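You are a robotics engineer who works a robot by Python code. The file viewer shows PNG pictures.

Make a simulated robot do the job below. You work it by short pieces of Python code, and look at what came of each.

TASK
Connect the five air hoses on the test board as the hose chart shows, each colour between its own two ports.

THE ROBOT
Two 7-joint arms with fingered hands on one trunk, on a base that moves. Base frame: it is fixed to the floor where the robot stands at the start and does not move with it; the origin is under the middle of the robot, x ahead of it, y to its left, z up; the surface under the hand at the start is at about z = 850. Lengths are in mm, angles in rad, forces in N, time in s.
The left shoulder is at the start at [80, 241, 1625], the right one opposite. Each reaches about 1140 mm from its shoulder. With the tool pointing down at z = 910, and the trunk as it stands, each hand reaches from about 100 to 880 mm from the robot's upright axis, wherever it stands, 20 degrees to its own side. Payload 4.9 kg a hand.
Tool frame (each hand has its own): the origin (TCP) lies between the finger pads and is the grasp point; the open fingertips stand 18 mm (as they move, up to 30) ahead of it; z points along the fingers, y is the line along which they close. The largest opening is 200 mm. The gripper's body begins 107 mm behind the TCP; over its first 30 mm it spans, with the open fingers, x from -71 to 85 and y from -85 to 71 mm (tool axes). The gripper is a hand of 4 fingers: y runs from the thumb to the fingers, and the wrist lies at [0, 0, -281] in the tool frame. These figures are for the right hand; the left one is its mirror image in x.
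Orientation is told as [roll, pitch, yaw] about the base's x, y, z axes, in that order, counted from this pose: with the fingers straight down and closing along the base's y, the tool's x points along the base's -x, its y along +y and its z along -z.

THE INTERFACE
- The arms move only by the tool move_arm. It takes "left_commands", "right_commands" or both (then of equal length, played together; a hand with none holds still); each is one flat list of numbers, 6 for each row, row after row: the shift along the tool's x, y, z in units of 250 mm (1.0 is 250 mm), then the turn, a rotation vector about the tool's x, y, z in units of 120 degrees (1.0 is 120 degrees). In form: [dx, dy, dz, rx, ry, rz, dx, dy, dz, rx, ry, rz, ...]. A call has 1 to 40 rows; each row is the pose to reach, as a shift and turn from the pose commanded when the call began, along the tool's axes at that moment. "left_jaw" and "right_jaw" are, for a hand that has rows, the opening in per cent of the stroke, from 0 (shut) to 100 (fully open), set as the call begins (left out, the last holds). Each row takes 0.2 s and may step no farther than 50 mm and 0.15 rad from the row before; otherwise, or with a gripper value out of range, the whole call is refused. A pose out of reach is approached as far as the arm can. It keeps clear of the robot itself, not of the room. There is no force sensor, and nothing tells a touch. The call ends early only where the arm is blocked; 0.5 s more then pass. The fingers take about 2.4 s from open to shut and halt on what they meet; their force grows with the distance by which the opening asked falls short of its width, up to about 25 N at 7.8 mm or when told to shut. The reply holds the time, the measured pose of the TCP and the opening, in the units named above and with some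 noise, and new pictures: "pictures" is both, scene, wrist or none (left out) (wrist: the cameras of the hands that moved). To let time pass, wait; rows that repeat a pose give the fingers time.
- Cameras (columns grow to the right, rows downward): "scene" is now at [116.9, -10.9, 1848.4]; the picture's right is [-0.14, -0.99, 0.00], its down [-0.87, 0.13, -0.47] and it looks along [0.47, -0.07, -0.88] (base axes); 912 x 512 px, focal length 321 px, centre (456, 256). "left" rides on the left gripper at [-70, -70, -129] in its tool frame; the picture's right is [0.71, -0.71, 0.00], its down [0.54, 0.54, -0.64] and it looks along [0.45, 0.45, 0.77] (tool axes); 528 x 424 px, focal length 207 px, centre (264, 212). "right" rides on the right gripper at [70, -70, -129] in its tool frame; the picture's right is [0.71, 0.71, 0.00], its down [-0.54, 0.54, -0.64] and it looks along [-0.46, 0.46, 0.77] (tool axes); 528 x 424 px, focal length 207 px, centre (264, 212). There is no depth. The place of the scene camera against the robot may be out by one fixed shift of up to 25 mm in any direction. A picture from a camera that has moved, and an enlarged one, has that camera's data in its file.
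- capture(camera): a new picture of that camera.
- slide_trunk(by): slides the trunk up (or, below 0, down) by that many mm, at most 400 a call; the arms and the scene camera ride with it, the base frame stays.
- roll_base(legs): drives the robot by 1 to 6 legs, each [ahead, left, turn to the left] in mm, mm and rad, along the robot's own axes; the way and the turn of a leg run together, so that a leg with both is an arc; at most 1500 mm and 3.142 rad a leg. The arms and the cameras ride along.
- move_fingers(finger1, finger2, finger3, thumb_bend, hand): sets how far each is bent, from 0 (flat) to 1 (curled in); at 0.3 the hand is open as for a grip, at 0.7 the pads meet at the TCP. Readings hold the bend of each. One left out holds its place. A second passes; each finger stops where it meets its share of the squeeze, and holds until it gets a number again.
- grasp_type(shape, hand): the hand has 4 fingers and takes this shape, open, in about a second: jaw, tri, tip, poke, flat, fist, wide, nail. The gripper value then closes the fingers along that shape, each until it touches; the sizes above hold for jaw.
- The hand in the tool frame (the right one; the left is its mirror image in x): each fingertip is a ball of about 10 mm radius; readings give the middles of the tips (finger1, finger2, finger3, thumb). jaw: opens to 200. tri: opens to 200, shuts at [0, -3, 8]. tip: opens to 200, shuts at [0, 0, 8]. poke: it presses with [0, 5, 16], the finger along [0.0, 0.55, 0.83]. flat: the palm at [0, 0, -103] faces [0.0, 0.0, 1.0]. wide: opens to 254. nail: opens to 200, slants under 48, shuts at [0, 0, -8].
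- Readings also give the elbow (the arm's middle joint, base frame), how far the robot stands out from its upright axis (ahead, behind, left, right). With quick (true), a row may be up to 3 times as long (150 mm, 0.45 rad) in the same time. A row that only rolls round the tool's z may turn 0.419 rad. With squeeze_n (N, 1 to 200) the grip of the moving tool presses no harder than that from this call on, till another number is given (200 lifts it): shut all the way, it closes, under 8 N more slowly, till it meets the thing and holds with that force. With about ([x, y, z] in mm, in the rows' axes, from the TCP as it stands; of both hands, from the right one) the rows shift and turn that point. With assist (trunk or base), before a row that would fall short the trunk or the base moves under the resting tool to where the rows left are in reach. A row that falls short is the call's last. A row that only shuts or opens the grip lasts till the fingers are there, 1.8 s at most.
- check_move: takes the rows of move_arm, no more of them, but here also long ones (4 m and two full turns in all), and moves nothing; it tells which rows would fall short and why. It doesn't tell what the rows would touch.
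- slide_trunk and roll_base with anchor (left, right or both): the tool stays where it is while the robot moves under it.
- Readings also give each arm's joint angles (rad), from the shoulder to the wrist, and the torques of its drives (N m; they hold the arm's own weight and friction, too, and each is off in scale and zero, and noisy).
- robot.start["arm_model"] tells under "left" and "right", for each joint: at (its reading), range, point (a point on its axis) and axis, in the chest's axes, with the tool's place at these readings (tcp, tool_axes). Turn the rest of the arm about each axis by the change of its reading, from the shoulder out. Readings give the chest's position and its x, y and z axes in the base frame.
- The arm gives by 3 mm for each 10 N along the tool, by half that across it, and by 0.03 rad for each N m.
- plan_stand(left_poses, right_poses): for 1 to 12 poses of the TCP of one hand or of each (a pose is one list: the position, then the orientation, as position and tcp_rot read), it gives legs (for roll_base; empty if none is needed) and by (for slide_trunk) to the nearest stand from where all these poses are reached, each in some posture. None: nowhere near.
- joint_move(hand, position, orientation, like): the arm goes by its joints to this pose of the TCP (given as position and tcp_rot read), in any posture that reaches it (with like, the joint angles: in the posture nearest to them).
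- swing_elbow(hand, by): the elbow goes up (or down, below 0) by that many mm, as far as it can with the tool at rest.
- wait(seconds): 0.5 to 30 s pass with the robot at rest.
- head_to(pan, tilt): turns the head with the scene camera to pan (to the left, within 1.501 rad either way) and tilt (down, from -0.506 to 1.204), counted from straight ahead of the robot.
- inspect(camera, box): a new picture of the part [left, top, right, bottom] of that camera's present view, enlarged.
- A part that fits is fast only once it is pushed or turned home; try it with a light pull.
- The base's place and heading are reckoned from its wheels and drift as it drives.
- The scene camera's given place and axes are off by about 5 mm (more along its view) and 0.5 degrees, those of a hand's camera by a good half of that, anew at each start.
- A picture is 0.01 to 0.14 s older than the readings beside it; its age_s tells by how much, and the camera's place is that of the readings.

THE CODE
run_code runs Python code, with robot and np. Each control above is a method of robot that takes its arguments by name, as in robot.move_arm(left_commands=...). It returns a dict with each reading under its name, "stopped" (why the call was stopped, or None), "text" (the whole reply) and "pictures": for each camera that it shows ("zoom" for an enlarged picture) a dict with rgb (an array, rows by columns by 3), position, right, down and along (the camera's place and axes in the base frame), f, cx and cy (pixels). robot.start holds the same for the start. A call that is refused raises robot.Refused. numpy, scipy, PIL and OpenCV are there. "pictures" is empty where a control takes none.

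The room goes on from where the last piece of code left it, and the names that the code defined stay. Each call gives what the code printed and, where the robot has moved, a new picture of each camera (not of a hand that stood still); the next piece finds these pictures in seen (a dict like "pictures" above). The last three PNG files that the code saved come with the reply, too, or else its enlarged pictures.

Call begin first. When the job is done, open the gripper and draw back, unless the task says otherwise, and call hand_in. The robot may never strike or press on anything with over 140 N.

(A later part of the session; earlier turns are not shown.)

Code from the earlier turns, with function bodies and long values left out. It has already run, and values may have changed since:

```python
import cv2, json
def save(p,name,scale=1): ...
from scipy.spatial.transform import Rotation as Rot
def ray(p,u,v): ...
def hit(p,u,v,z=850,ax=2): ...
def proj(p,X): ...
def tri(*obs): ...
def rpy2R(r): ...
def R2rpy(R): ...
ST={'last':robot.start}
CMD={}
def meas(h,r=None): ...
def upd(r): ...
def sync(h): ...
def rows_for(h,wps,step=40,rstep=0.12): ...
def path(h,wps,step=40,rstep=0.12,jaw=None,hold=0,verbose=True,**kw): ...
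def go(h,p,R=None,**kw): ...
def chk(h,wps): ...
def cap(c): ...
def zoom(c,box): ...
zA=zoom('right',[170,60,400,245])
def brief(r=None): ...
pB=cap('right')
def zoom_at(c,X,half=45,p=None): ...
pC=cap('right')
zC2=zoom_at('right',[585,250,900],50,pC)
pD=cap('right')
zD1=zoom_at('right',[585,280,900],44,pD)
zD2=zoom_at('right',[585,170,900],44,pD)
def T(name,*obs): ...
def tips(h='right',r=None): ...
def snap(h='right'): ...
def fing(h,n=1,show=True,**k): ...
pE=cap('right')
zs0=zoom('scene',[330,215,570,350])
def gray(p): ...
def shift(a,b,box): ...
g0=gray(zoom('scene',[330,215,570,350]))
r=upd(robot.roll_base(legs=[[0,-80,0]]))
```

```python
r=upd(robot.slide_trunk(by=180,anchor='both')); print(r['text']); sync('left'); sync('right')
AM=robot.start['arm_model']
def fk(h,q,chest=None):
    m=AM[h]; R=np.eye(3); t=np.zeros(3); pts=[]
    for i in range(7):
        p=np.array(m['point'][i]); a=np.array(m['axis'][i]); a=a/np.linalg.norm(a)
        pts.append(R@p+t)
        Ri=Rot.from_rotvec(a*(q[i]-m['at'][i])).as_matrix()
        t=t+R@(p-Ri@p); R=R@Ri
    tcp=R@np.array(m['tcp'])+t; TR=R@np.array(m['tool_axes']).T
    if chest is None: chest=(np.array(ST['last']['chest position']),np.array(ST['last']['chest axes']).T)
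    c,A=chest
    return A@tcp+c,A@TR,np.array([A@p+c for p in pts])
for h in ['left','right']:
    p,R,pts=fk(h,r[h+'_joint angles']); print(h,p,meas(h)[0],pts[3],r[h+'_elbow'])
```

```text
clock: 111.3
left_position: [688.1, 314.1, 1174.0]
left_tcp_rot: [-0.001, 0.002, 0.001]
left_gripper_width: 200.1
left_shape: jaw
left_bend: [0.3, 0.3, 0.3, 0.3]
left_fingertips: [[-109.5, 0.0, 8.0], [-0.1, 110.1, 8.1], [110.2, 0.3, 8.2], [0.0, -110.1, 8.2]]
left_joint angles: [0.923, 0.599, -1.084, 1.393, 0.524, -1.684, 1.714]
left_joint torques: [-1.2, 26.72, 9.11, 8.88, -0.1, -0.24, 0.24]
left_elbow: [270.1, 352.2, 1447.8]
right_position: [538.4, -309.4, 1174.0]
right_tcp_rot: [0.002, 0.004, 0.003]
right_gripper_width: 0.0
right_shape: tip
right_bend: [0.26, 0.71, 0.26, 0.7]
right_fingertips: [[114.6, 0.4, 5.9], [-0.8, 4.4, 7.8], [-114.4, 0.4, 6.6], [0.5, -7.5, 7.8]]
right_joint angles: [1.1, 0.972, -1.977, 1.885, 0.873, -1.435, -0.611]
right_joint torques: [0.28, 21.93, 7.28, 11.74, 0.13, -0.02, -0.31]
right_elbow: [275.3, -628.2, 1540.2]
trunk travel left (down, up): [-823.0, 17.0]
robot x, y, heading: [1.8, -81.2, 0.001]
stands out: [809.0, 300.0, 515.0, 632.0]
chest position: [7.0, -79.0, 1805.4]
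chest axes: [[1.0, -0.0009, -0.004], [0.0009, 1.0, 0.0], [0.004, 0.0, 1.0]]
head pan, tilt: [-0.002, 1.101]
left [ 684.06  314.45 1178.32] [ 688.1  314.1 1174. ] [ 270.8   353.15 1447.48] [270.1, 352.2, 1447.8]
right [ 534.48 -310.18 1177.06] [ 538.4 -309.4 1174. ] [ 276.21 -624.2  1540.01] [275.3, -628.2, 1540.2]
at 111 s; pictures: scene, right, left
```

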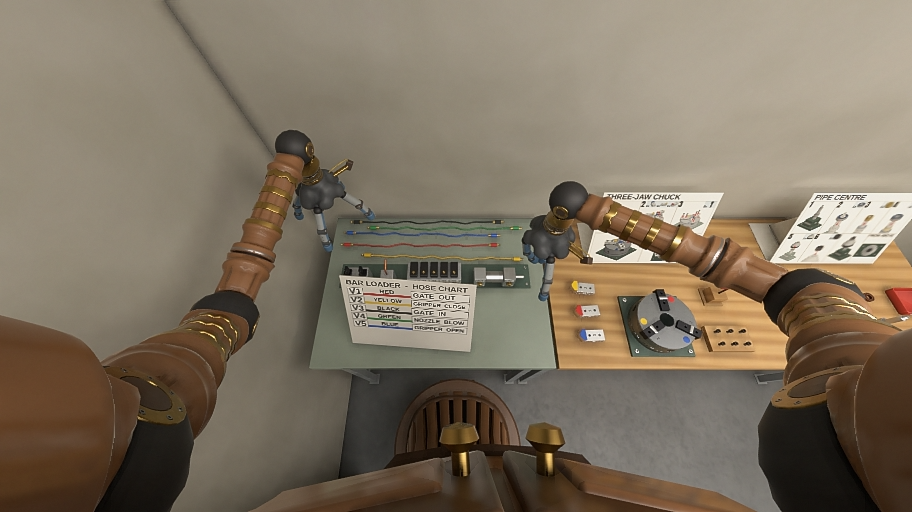

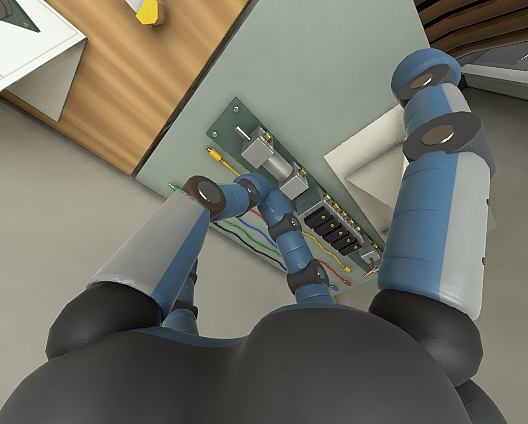

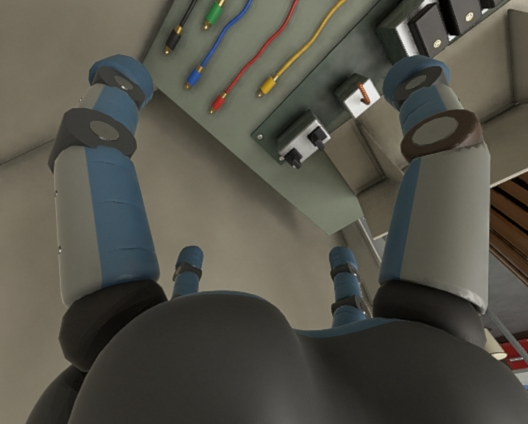

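```python
def yawR(d,pitch=0,roll=0):
    # yaw about z first, then tilt about base axes (deg): pitch>0 => wrist toward +x ; roll>0 => wrist toward -y
    return Rot.from_euler('x',np.radians(roll)).as_matrix()@Rot.from_euler('y',np.radians(pitch)).as_matrix()@rpy2R([0,0,np.radians(d)])
ELB_MAX=425
def guard():
    e=ST['last']['left_elbow']; n=0
    while e[1]>ELB_MAX and n<3:
        r=upd(robot.swing_elbow(hand='left',by=-35)); e2=r['left_elbow']; print('swing',e,'->',e2); n+=1
        if e2[1]>e[1]-2: break
        e=e2
    if ST['last']['left_elbow'][1]>ELB_MAX+20: raise RuntimeError('left elbow too far out')
def interp(a,b,t):
    rv=Rot.from_matrix(a[1].T@b[1]).as_rotvec()
    return a[0]+(b[0]-a[0])*t, a[1]@Rot.from_rotvec(rv*t).as_matrix()
def move2(L=None,R=None,chunk=60,rchunk=0.35,step=25,rstep=0.1,verbose=True,hold=0,**kw):
    tg={}
    for h,T_ in (('left',L),('right',R)):
        if T_ is not None:
            tg[h]=(np.array(T_[0],float),CMD[h][1] if T_[1] is None else T_[1])
    st={h:CMD[h] for h in tg}
    D=max(np.linalg.norm(tg[h][0]-st[h][0]) for h in tg); A=max(np.linalg.norm(Rot.from_matrix(st[h][1].T@tg[h][1]).as_rotvec()) for h in tg)
    if 'left' not in tg: chunk*=5; rchunk*=5
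    n=max(1,int(np.ceil(max(D/chunk,A/rchunk)))); m=max(1,int(np.ceil(max(D/step,A/rstep)/n)))
    for i in range(n):
        a={};end={}
        for h in tg:
            p0,Ra=CMD[h]; rows=[]
            for j in range(1,m+1):
                pp,RR=interp(st[h],tg[h],(i+j/m)/n)
                rows.append(list(Ra.T@(pp-p0)/250)+list(Rot.from_matrix(Ra.T@RR).as_rotvec()/np.radians(120)))
            if i==n-1: rows+=[rows[-1]]*hold
            a[h+'_commands']=[float(x) for r_ in rows for x in r_]; end[h]=(pp,RR)
        r=upd(robot.move_arm(**a,**kw))
        if r['stopped']:
            print('STOPPED',r['stopped'])
            for h in tg: sync(h); print(h,CMD[h][0])
            raise RuntimeError('stopped')
        for h in tg: CMD[h]=end[h]
        if 'left' in tg: guard()
    if verbose:
        for h in tg:
            p,R_=meas(h); print(h,'at',p,'err',p-CMD[h][0],'rerr',np.round(Rot.from_matrix(R_@CMD[h][1].T).as_rotvec()*1000),'elbow',ST['last'][h+'_elbow'],'q',np.round(ST['last'][h+'_joint angles'],2))
    return r
move2(L=([660,290,1175],yawR(-90)))
pF=cap('left'); save(pF,'a.png',2)
move2(L=([560,290,1175],yawR(-170)))
pG=cap('left'); save(pG,'b.png',2)
```

```text
left at [ 660.   289.3 1176.4] err [ 0.  -0.7  1.4] rerr [ 5. -2. -5.] elbow [257.3, 412.5, 1478.4] q [ 1.09  0.75 -1.48  1.52  0.74 -1.59  0.37]
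swing [241.7, 435.5, 1486.2] -> [228.7, 396.6, 1454.8]
swing [192.8, 447.0, 1476.0] -> [179.1, 406.6, 1442.1]
swing [162.8, 431.9, 1454.0] -> [148.0, 380.1, 1420.2]
left at [ 559.1  290.4 1177.3] err [-0.9  0.4  2.3] rerr [ 1. -1.  1.] elbow [148.0, 380.1, 1420.2] q [ 1.44  0.53 -1.6   1.8   0.54 -1.75 -1.12]
at 126 s; pictures: scene, left, a.png, b.png
```

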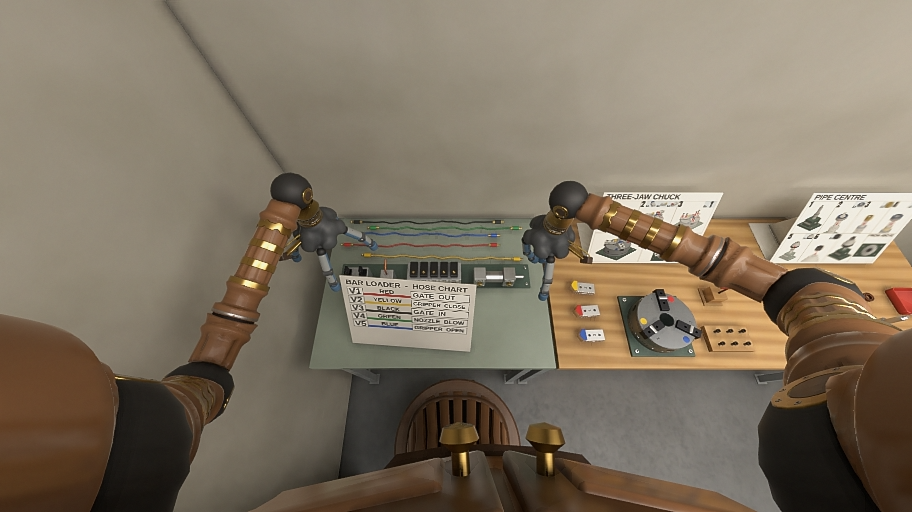

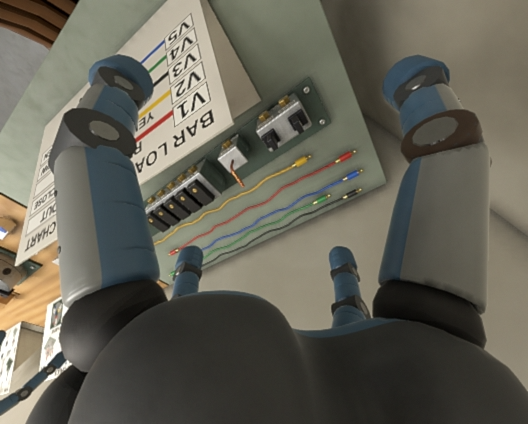

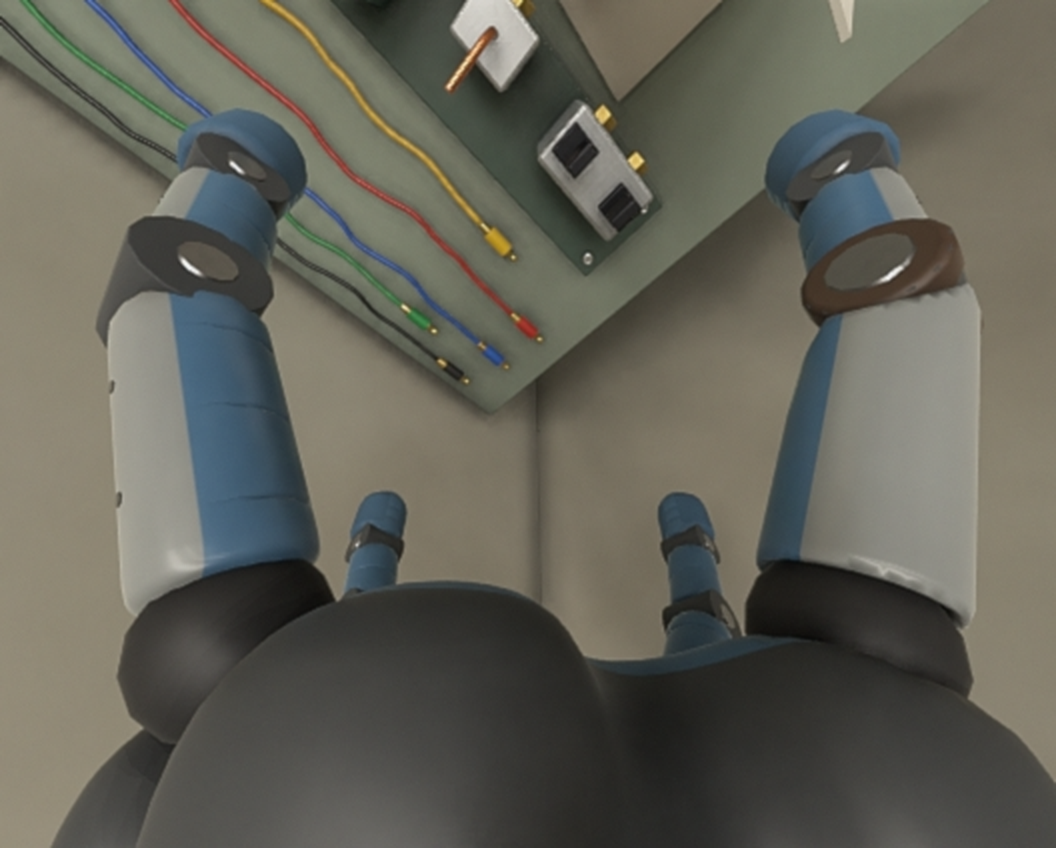

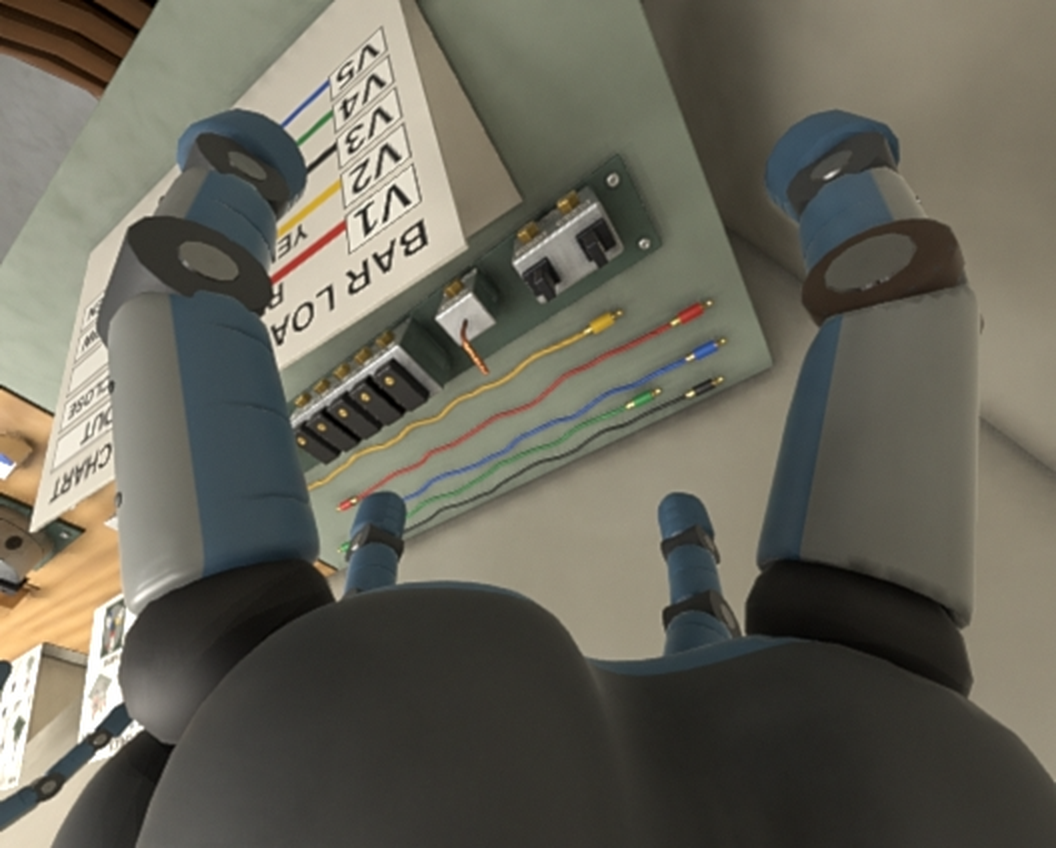

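```python
T('table BL',(pF,245.5,207),(pG,386.5,183.5))
T('screw BL',(pF,294,129.5),(pG,322,122))
T('tube tip',(pF,224,45),(pG,243,186)); T('tube tip R',(zC2,137,298),(pD,223,166))
T('tube bend',(zC2,207,232),(zD2,260,342))
T('foot RL',(pF,310,51),(pG,261,101))
T('card TL',(pF,422,20),(pG,233,123))
T('grip jaw top',(zD1,246,308),(zC2,333,340))
# wall corner: vertical line seen from two places
o1,d1=ray(pF,268,250); o2,d2=ray(pG,370,121); o3,d3=ray(pG,510,220)
for (oa,da),(ob,db) in [((o1,d1),(o2,d2)),((o1,d1),(o3,d3))]:
    t=np.linalg.solve(np.array([da[:2],-db[:2]]).T,(ob-oa)[:2]); print('corner',oa[:2]+da[:2]*t[0])
print('table front', hit(pB,363.5,192.5,850),hit(pB,250,244,850),hit(pG,35,70,850),hit(pG,5,128,850))
print('strut L tip',hit(zC2,275,38,853),'strut R tip',hit(zA,421,350,853))
print('strut L top dir',hit(zC2,500,163,207,1))
for n,(u,v) in dict(y=(249,120),r=(263.5,164),b=(246,177.5),g=(210,159.5),k=(226,186)).items(): print(n,hit(pF,u,v,858))
```

```text
table BL [882.   437.46 862.59] [2.8, 2.8]
screw BL [650.59 367.93 870.1 ] [1.4, 1.4]
tube tip [630.33 190.62 974.89] [0.8, 0.8]
tube tip R [632.05 184.37 972.42] [1.0, 1.0]
tube bend [594.38 185.67 959.36] [1.6, 1.6]
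foot RL [549.06 288.76 867.71] [1.5, 1.5]
card TL [ 508.66  290.3  1115.17] [0.8, 0.8]
grip jaw top [589.09 272.18 968.3 ] [1.0, 1.0]
corner [890.28 532.28]
corner [909.96 552.75]
table front [ 277.65 -416.78  850.  ] [ 285.79 -123.59  850.  ] [274.64 -20.7  850.  ] [ 280.18 -192.26  850.  ]
strut L tip [535.6  203.27 853.  ] strut R tip [518.85 -49.   853.  ]
strut L top dir [496.43 207.   988.03]
y [703.96 290.17 858.  ]
r [753.79 381.13 858.  ]
b [810.55 375.93 858.  ]
g [833.27 284.1  858.  ]
k [865.34 355.99 858.  ]
at 126 s; pictures: none, as the robot has not moved
```

```python
move2(L=([680,340,1230],yawR(-135)))
Rc=Rot.from_euler('z',np.radians(-3.8)).as_matrix()@yawR(-80,pitch=27)
uu=-Rc[:,2]; top=np.array([494,80,1116.])
print(uu)
go('right',CMD['right'][0]+[20,0,20],jaw=25,hold=8); tips()
chk('right',[(top+uu*70,Rc),(top-uu*7,Rc),(top-uu*7+[-90,-70,0],Rc)])
move2(R=([560,-200,1200],yawR(-80)))
move2(R=(top+uu*70,Rc)); tips()
pH=cap('right'); save(pH,'a.png',2)
print(proj(pH,top))
```

```text
left at [ 679.9  340.  1231.5] err [-0.1  0.   1.5] rerr [-3.  1.  0.] elbow [266.7, 389.0, 1465.5] q [ 1.01  0.67 -1.14  1.5   0.61 -1.78 -0.61]
[ 0.45 -0.03  0.89]
right at [ 556.5 -308.9 1193.9] err [-1.9  0.5 -0.1] rerr [0. 0. 0.] w 48.5 t 131.3
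tip 48.5 [0.0, 0.6, 0.0, 0.6] [[145.9, -0.2, -13.0], [-0.5, 34.8, 8.2], [-145.5, 0.0, -13.2], [-0.5, -34.5, 7.6]]
every row is in reach
right fingertips at the last pose, as now bent (base frame): [[396.0, 154.0, 1132.0], [430.0, 14.0, 1087.0], [421.0, -136.0, 1110.0], [368.0, 6.0, 1118.0]]
right at [ 559.3 -200.7 1199.4] err [-0.7 -0.7 -0.6] rerr [ 1.  2. -7.] elbow [267.2, -494.7, 1434.4] q [ 0.92  0.6  -1.62  1.84  0.62 -1.76  0.68]
right at [ 528.5   76.5 1176.6] err [ 2.79 -1.39 -1.77] rerr [ 0. -0.  1.] elbow [397.9, -259.8, 1499.0] q [-0.07  0.77 -1.12  1.07  1.09 -1.72  0.89]
tip 48.5 [0.0, 0.6, 0.0, 0.6] [[145.9, -0.2, -13.0], [-0.5, 34.8, 8.2], [-145.5, 0.0, -13.2], [-0.5, -34.5, 7.6]]
[264.02 158.41]
at 138 s; pictures: scene, right, left, a.png
```

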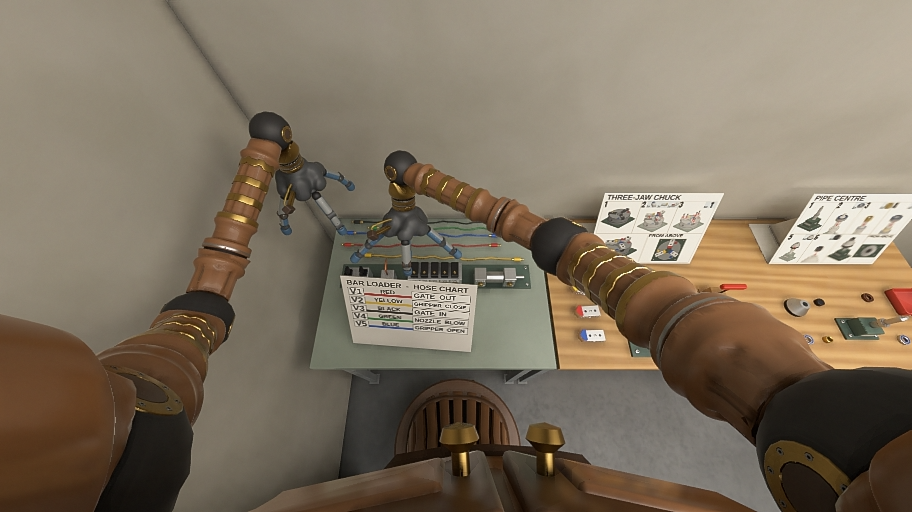

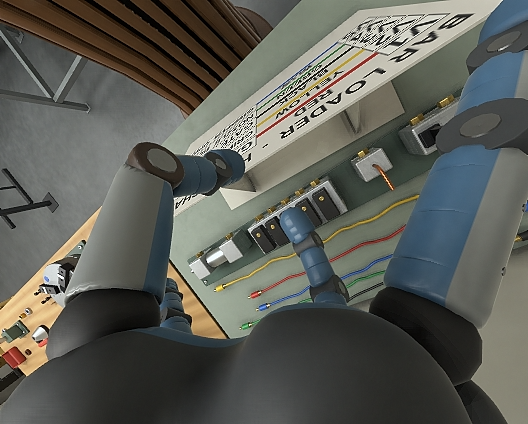

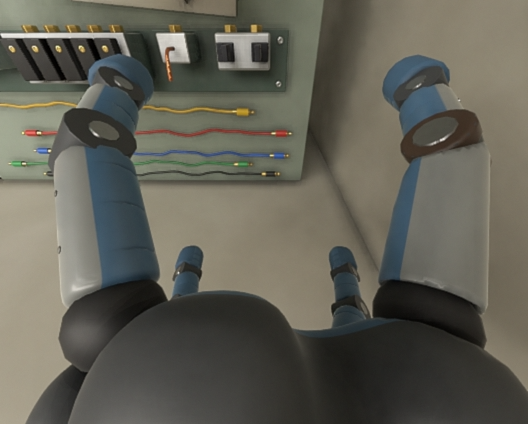

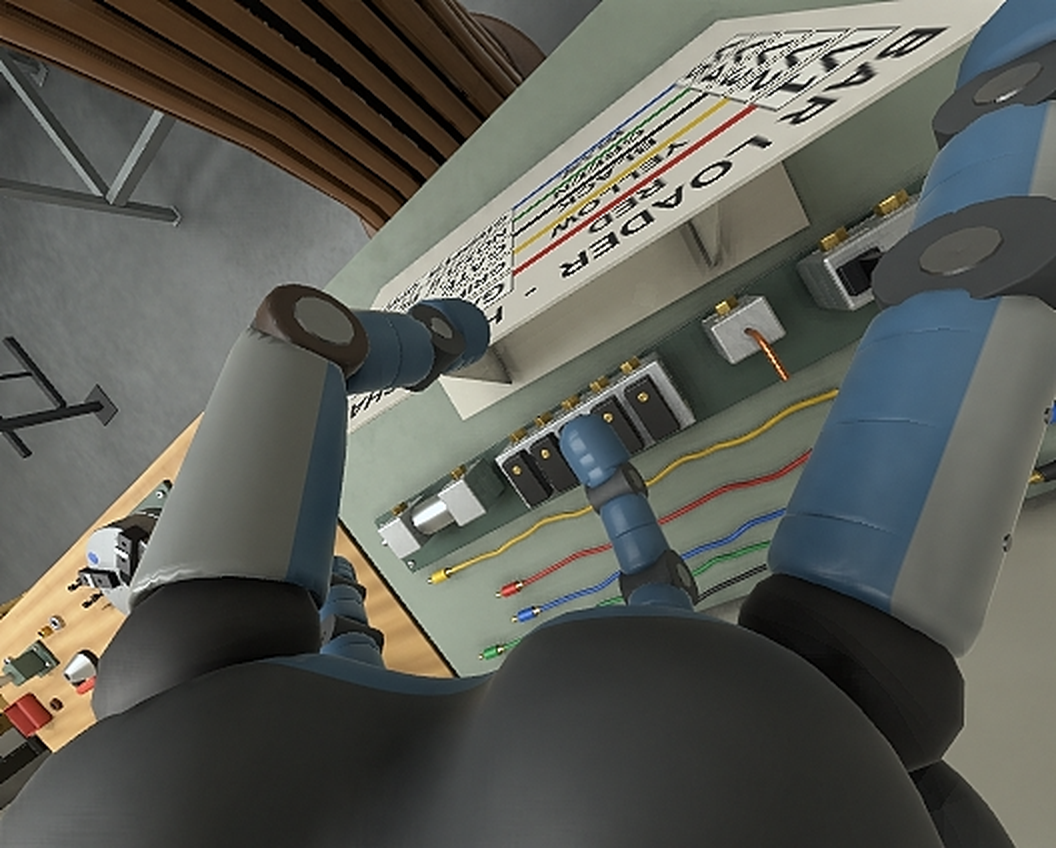

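```python
def scene_zoom(box=(290,205,560,385),name='b.png'):
    z=zoom('scene',box); save(z,name); return z
move2(R=(top-uu*7,Rc),step=12)
go('right',CMD['right'][0],jaw=0,hold=12,squeeze_n=15); tips()
pa=cap('right'); save(pa,'a.png',2)
z_a=scene_zoom(name='b.png')
move2(R=(top-uu*7+[-12,-15,0],Rc),step=4,hold=2); tips()
z_b=scene_zoom(name='c.png')
```

```text
right at [ 492.2   79.3 1108.8] err [ 1.37 -0.91 -0.96] rerr [ 0. -0.  1.] elbow [373.1, -253.3, 1471.8] q [-0.1   0.69 -1.13  1.    1.03 -1.62  0.85]
right at [ 492.6   78.8 1108.3] err [ 1.77 -1.41 -1.46] rerr [ 0. -0. -1.] w 3.1 t 144.1
tip 3.1 [0.26, 0.71, 0.26, 0.69] [[115.4, 0.8, 7.0], [0.3, 10.3, 6.2], [-115.6, 0.3, 7.4], [-0.2, -9.9, 7.3]]
right at [ 480.1   64.1 1108.6] err [ 1.27 -1.11 -1.16] rerr [ 0. -0. -1.] elbow [365.5, -274.6, 1462.9] q [-0.03  0.66 -1.18  1.08  1.02 -1.64  0.88]
tip 2.9 [0.26, 0.71, 0.26, 0.69] [[115.4, 0.8, 7.0], [0.3, 10.3, 6.2], [-115.6, 0.3, 7.4], [-0.2, -9.9, 7.3]]
at 146 s; pictures: scene, right, a.png, b.png, c.png
```

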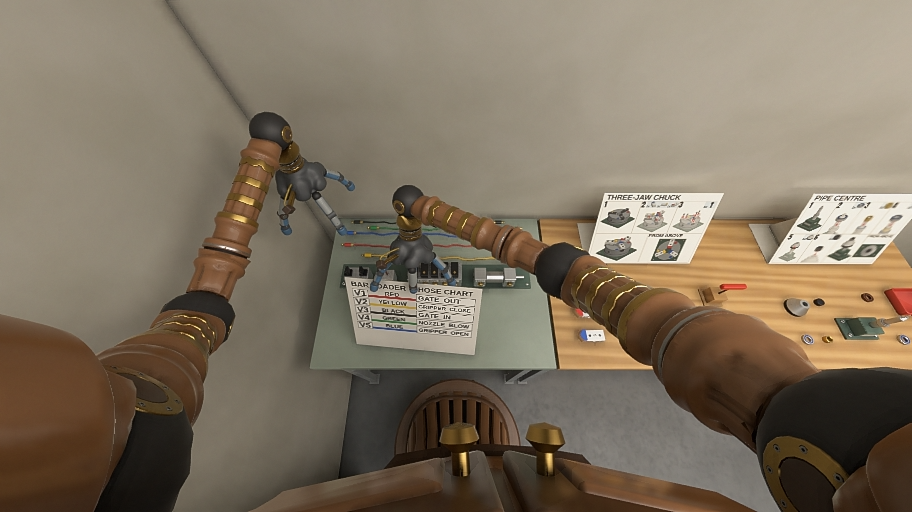

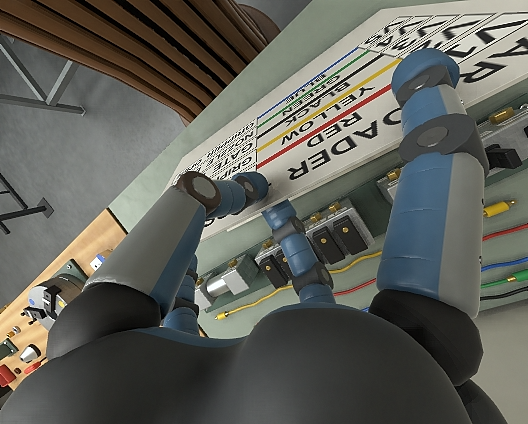

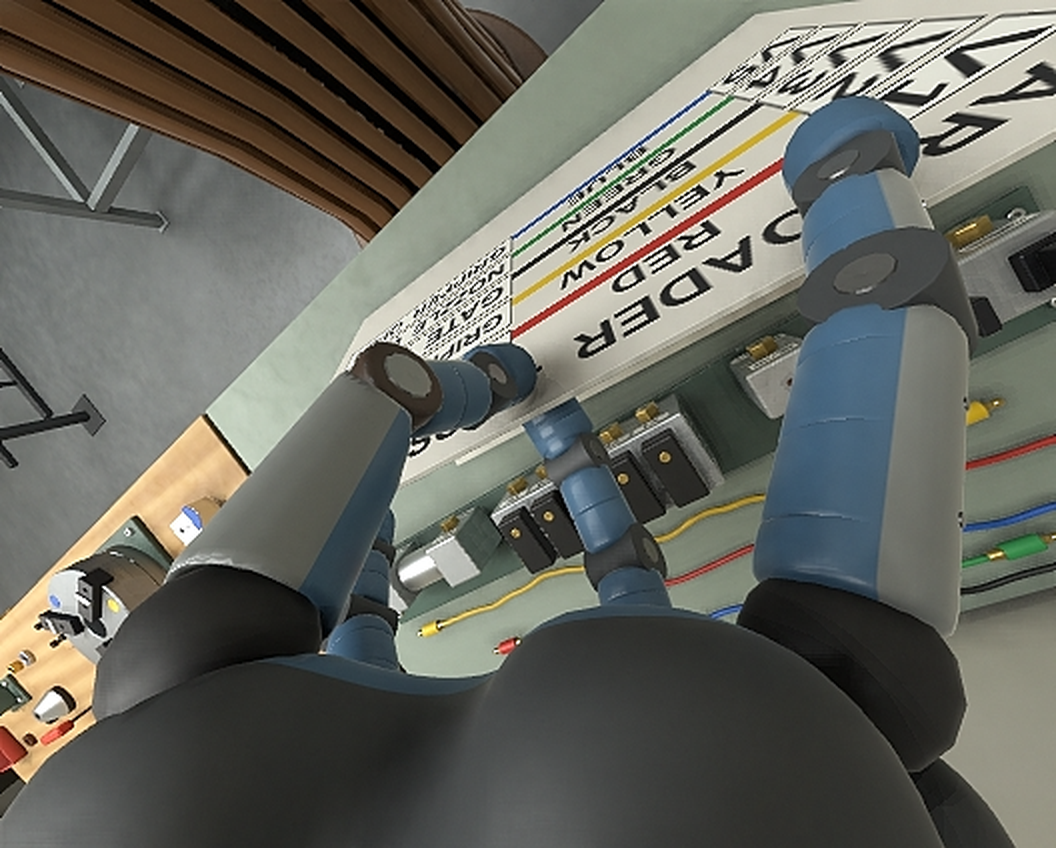

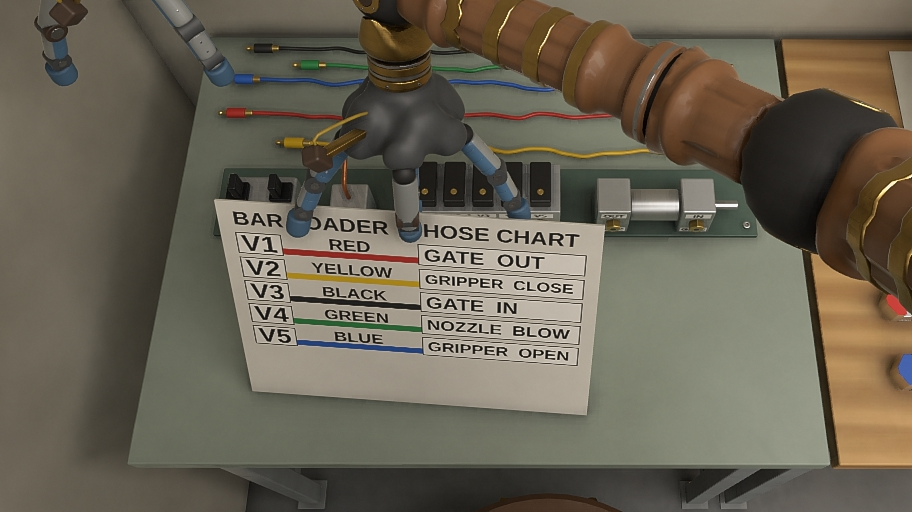

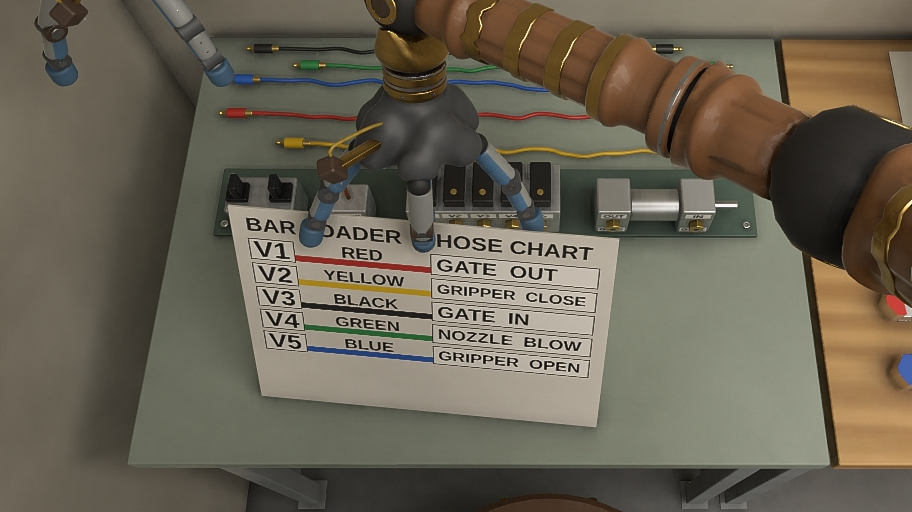

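```python
def rz(d): return Rot.from_euler('z',np.radians(d)).as_matrix()
pg=top-uu*7
move2(R=(pg+[-35,-70,0],rz(5)@Rc),step=5,rstep=0.02,hold=2); tips()
z_b=scene_zoom(name='a.png')
```

```text
right at [ 456.9    9.  1108.1] err [ 1.07 -1.21 -1.66] rerr [-1. -0. -5.] elbow [338.6, -319.8, 1439.1] q [ 0.15  0.58 -1.26  1.25  0.94 -1.73  0.81]
tip 2.3 [0.26, 0.71, 0.26, 0.69] [[115.4, 0.8, 7.0], [-1.6, 8.5, 6.8], [-115.6, 0.3, 7.4], [-0.2, -10.0, 8.1]]
at 149 s; pictures: scene, right, a.png
```

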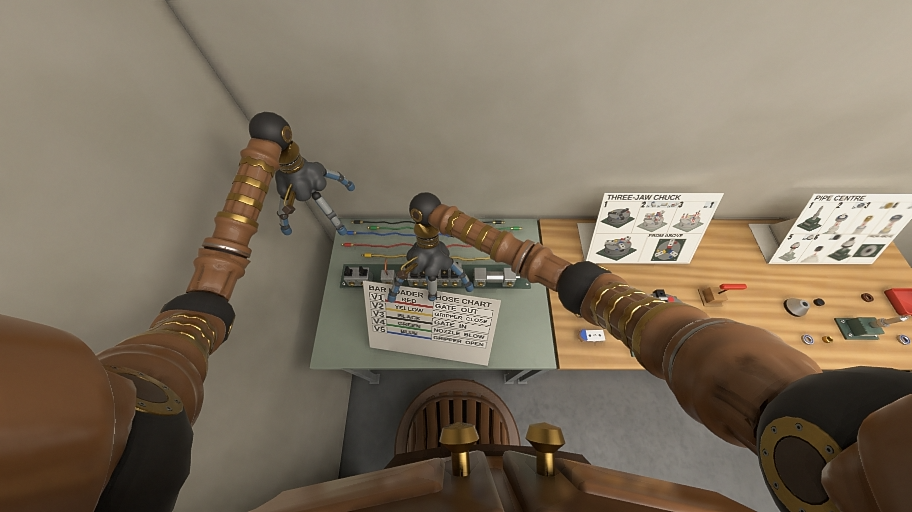

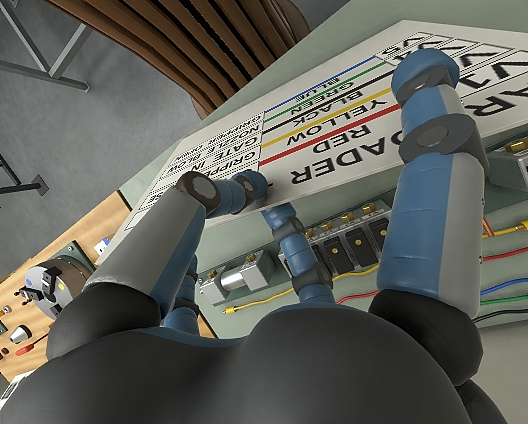

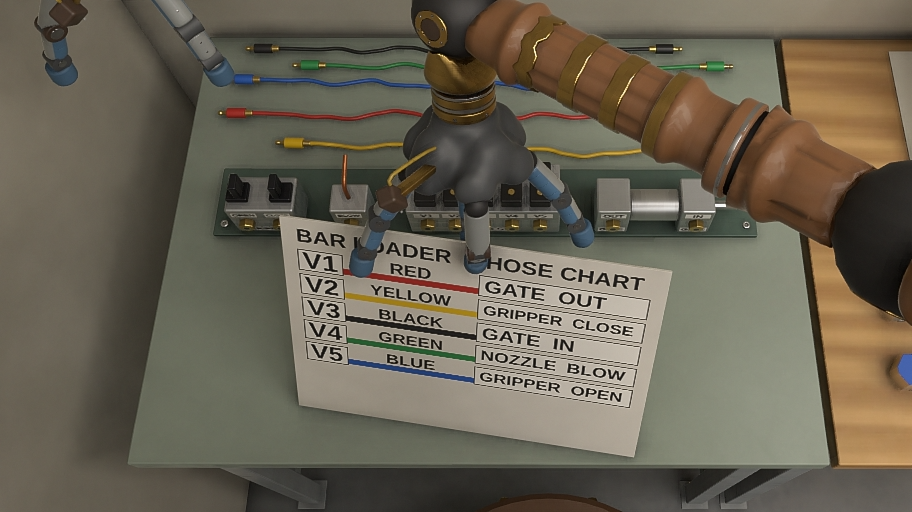

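```python
print('orig top',hit(z_a,214,199,1116),hit(z_a,604,225,1116),'bottom',hit(z_a,251,391,850),hit(z_a,587,414,850))
print('now top',hit(z_b,279,216,1116),hit(z_b,672,270,1116),'bottom',hit(z_b,299,405,850),hit(z_b,634,457,850))
print('table front',hit(z_b,130,464,850),hit(z_b,828,464,850))
go('right',CMD['right'][0],jaw=15,hold=8); tips()
p1=CMD['right'][0]+110*np.array([np.sin(np.radians(8)),np.cos(np.radians(8)),0])
move2(R=(p1,rz(-2)@Rc),step=10,rstep=0.03)
go('right',CMD['right'][0],jaw=0,hold=12,squeeze_n=15); tips()
move2(R=(p1+[-45,0,0],rz(3)@Rc),step=5,rstep=0.02,hold=2); tips()
z_c=scene_zoom(name='a.png')
```

```text
orig top [ 507.49  280.02 1116.  ] [ 476.87 -141.28 1116.  ] bottom [357.33 294.3  850.  ] [ 328.23 -131.39  850.  ]
now top [ 487.68  207.07 1116.  ] [ 426.42 -211.09 1116.  ] bottom [339.82 231.33 850.  ] [ 276.48 -188.32  850.  ]
table front [269.3 430.  850. ] [ 267.88 -426.11  850.  ]
right at [ 457.9    8.  1109.4] err [ 2.07 -2.21 -0.36] rerr [-1. -0. -5.] w 30.2 t 151.6
tip 30.2 [0.0, 0.64, 0.0, 0.64] [[146.2, 0.8, -13.2], [0.3, 24.2, 7.8], [-145.9, -0.1, -13.1], [0.0, -24.1, 7.4]]
right at [ 473.8  119.  1110. ] err [ 2.66 -0.14  0.24] rerr [ 0. -3. -0.] elbow [368.9, -227.7, 1474.9] q [-0.18  0.7  -1.11  0.97  1.05 -1.58  0.93]
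right at [ 474.   118.5 1109.9] err [ 2.86 -0.64  0.14] rerr [ 0. -3. -3.] w 0.2 t 159.1
tip 0.2 [0.26, 0.7, 0.26, 0.7] [[116.0, 0.2, 5.9], [0.0, 8.6, 8.0], [-116.4, -0.5, 6.2], [-0.6, -8.6, 7.2]]
right at [ 427.8  117.9 1111.2] err [ 1.66 -1.24  1.44] rerr [ 1. -3. -5.] elbow [355.4, -241.7, 1454.7] q [-0.14  0.65 -1.18  1.1   1.02 -1.61  0.95]
tip 0.2 [0.26, 0.7, 0.26, 0.7] [[116.0, 0.2, 5.9], [0.0, 8.6, 8.0], [-115.4, -0.3, 7.2], [-0.6, -8.6, 7.2]]
at 161 s; pictures: scene, right, a.png
```

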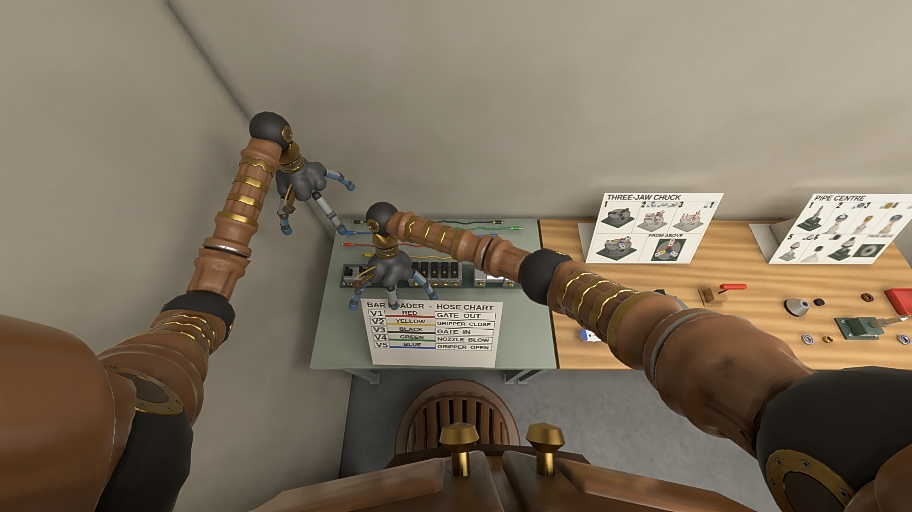

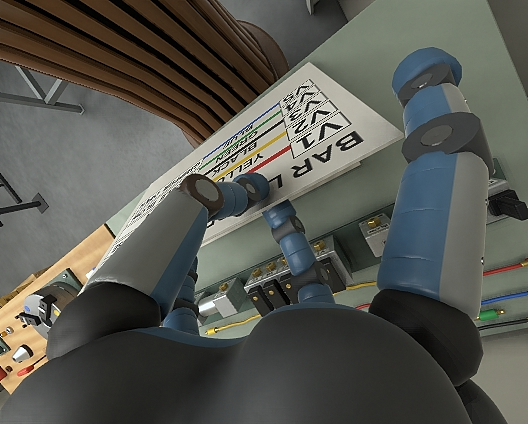

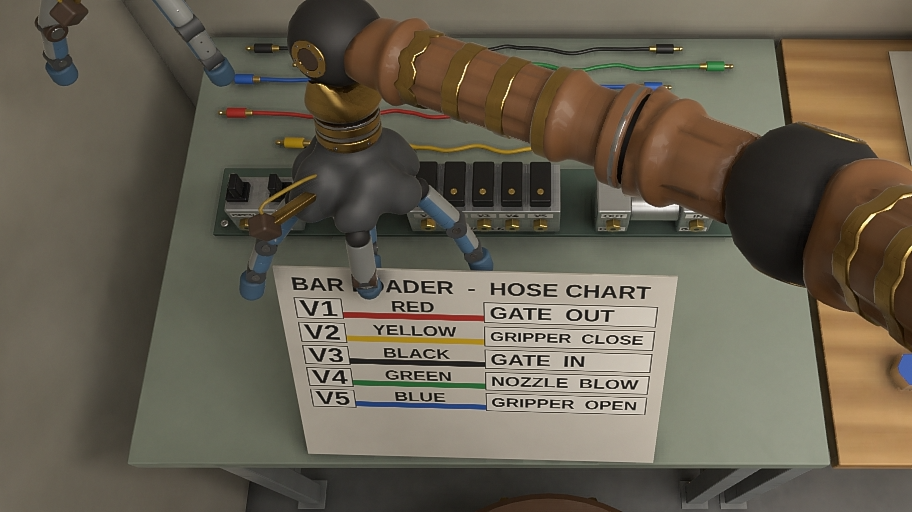

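```python
move2(R=(p1+[-53,0,0],rz(3)@Rc),step=4,hold=2)
go('right',CMD['right'][0],jaw=15,hold=8)
p2=CMD['right'][0]+[0,-110,0]
move2(R=(p2,None),step=10)
go('right',CMD['right'][0],jaw=0,hold=12,squeeze_n=15); tips()
move2(R=(p2+[-20,0,0],None),step=4,hold=2)
go('right',CMD['right'][0],jaw=25,hold=10); tips()
move2(R=(CMD['right'][0]+uu*80,None),step=12)
move2(R=([560,-250,1180],yawR(0)))
z_c=scene_zoom(name='a.png')
zp=zoom('scene',[335,250,535,310]); save(zp,'b.png')
```

```text
right at [ 420.1  118.1 1109.7] err [ 1.96 -1.04 -0.06] rerr [ 1. -3. -5.] elbow [350.2, -246.7, 1455.0] q [-0.13  0.64 -1.18  1.13  1.01 -1.62  0.96]
right at [ 419.6  118.1 1110.3] err [ 1.46 -1.04  0.54] rerr [ 1. -3. -5.] w 29.2 t 165.3
right at [ 419.7    7.6 1110.3] err [ 1.56 -1.54  0.54] rerr [ 1. -3. -5.] elbow [303.7, -334.3, 1417.6] q [ 0.24  0.5  -1.31  1.38  0.88 -1.76  0.88]
right at [ 418.9    7.9 1108.8] err [ 0.76 -1.24 -0.96] rerr [ 1. -3. -5.] w 0.5 t 172.2
tip 0.5 [0.26, 0.7, 0.17, 0.7] [[116.2, 0.4, 4.7], [-0.2, 8.5, 8.8], [-127.5, 0.4, 1.8], [-0.3, -8.4, 7.1]]
right at [ 399.9    9.7 1110.8] err [1.76 0.56 1.04] rerr [ 4. -6. -8.] elbow [293.2, -340.6, 1411.7] q [ 0.28  0.47 -1.35  1.43  0.87 -1.77  0.91]
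right at [ 399.8    9.7 1110.6] err [1.66 0.56 0.84] rerr [ 1. -2. -5.] w 50.8 t 177.3
tip 50.8 [0.0, 0.6, 0.0, 0.6] [[143.1, -0.1, -9.5], [-1.3, 33.7, 8.2], [-145.4, 0.3, -12.8], [-0.3, -34.3, 7.7]]
right at [ 435.2    4.2 1180.8] err [ 0.82 -2.53 -0.24] rerr [ 3. -5. -6.] elbow [332.6, -352.0, 1438.2] q [ 0.28  0.58 -1.33  1.51  0.99 -1.85  0.98]
right at [ 560.2 -250.8 1182.2] err [ 0.2 -0.8  2.2] rerr [-3.  2. -4.] elbow [334.1, -590.4, 1554.3] q [ 0.92  1.01 -1.94  1.84  0.92 -1.42 -0.49]
at 183 s; pictures: scene, right, a.png, b.png
```

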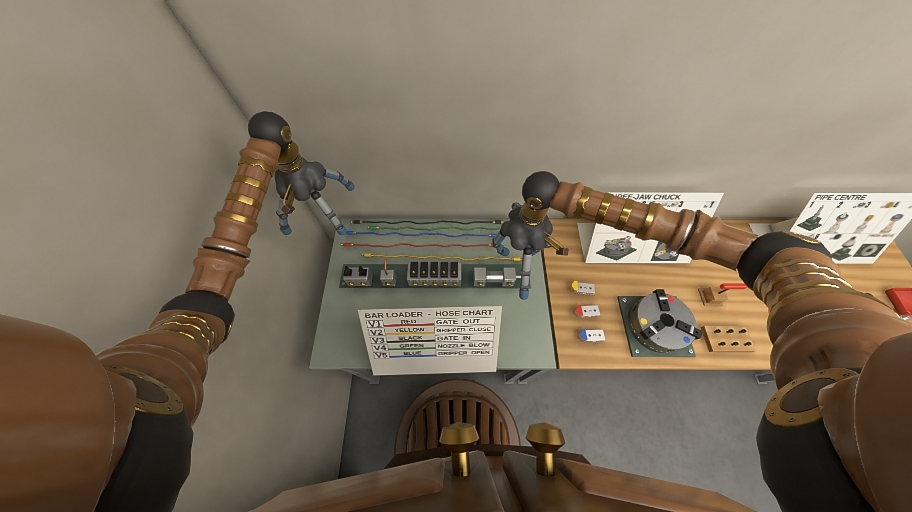

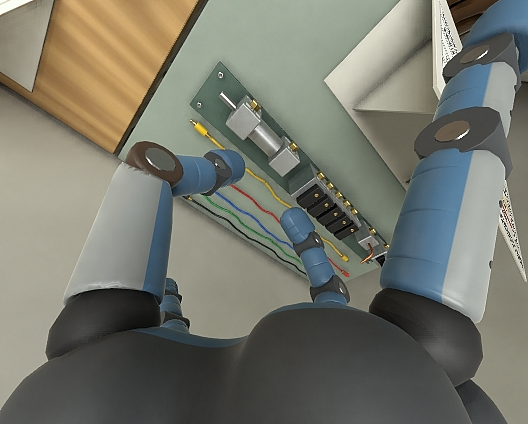

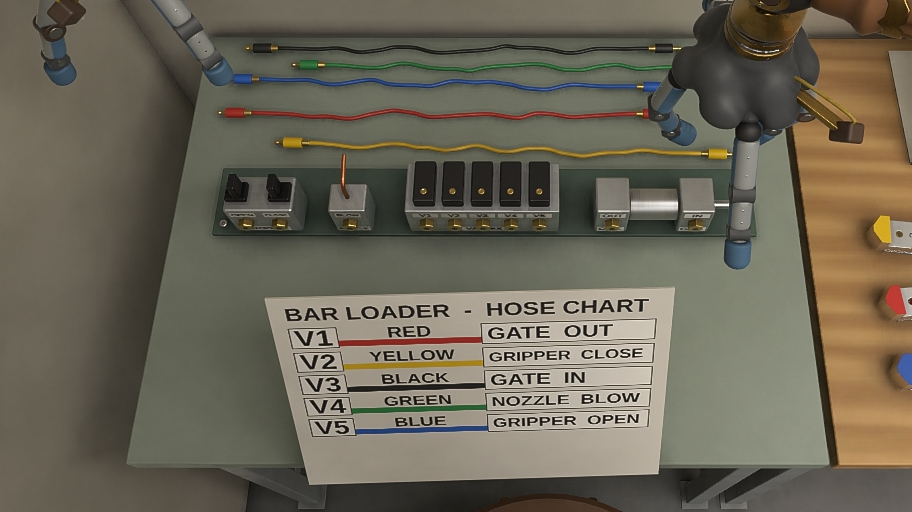

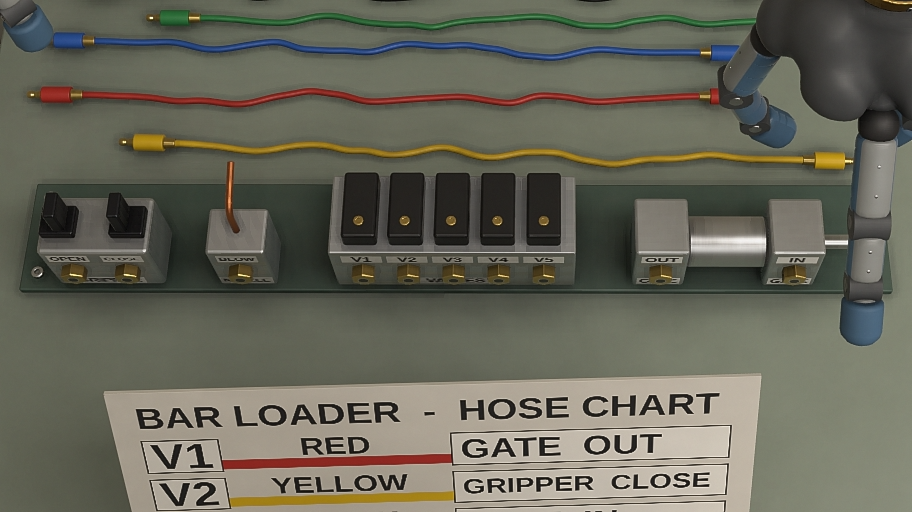

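```python
print('card top',hit(z_c,265,297,1116),hit(z_c,674,287,1116),'bottom',hit(z_c,310,484,850),hit(z_c,659,474,850))
go('right',CMD['right'][0],jaw=40,hold=2,squeeze_n=200)
move2(R=([520,-265,960],yawR(0)))
for i in range(4):
    p=cap('right'); print(p['position'],p['along']*1000,p['right']*1000)
za=zoom_at('right',[562,-268,897],44,p); save(za,'a.png',2)
zb=zoom_at('right',[695,-325,858],44,p); save(zb,'b.png',2)
```

```text
card top [ 397.42  208.03 1116.  ] [ 407.31 -213.28 1116.  ] bottom [245.6  205.38 850.  ] [ 256.28 -218.9   850.  ]
right at [ 560.2 -250.8 1182.1] err [ 0.2 -0.8  2.1] rerr [-3.  4. -6.] w 81.2 t 184.2
right at [ 520.2 -264.   960.7] err [0.2 1.  0.7] rerr [-3.  4. -6.] elbow [295.5, -527.9, 1471.4] q [ 0.9   0.77 -2.12  1.39  0.75 -1.07 -0.61]
[ 450.2 -333.4 1088.6] [ 454.9  450.  -768.4] [-704.3  709.9   -1.2]
[ 450.2 -333.4 1088.6] [ 454.9  450.  -768.4] [-704.3  709.9   -1.2]
[ 450.2 -333.4 1088.6] [ 454.9  450.  -768.4] [-704.3  709.9   -1.2]
[ 450.2 -333.4 1088.6] [ 454.9  450.  -768.4] [-704.3  709.9   -1.2]
at 187 s; pictures: scene, right, a.png, b.png
```

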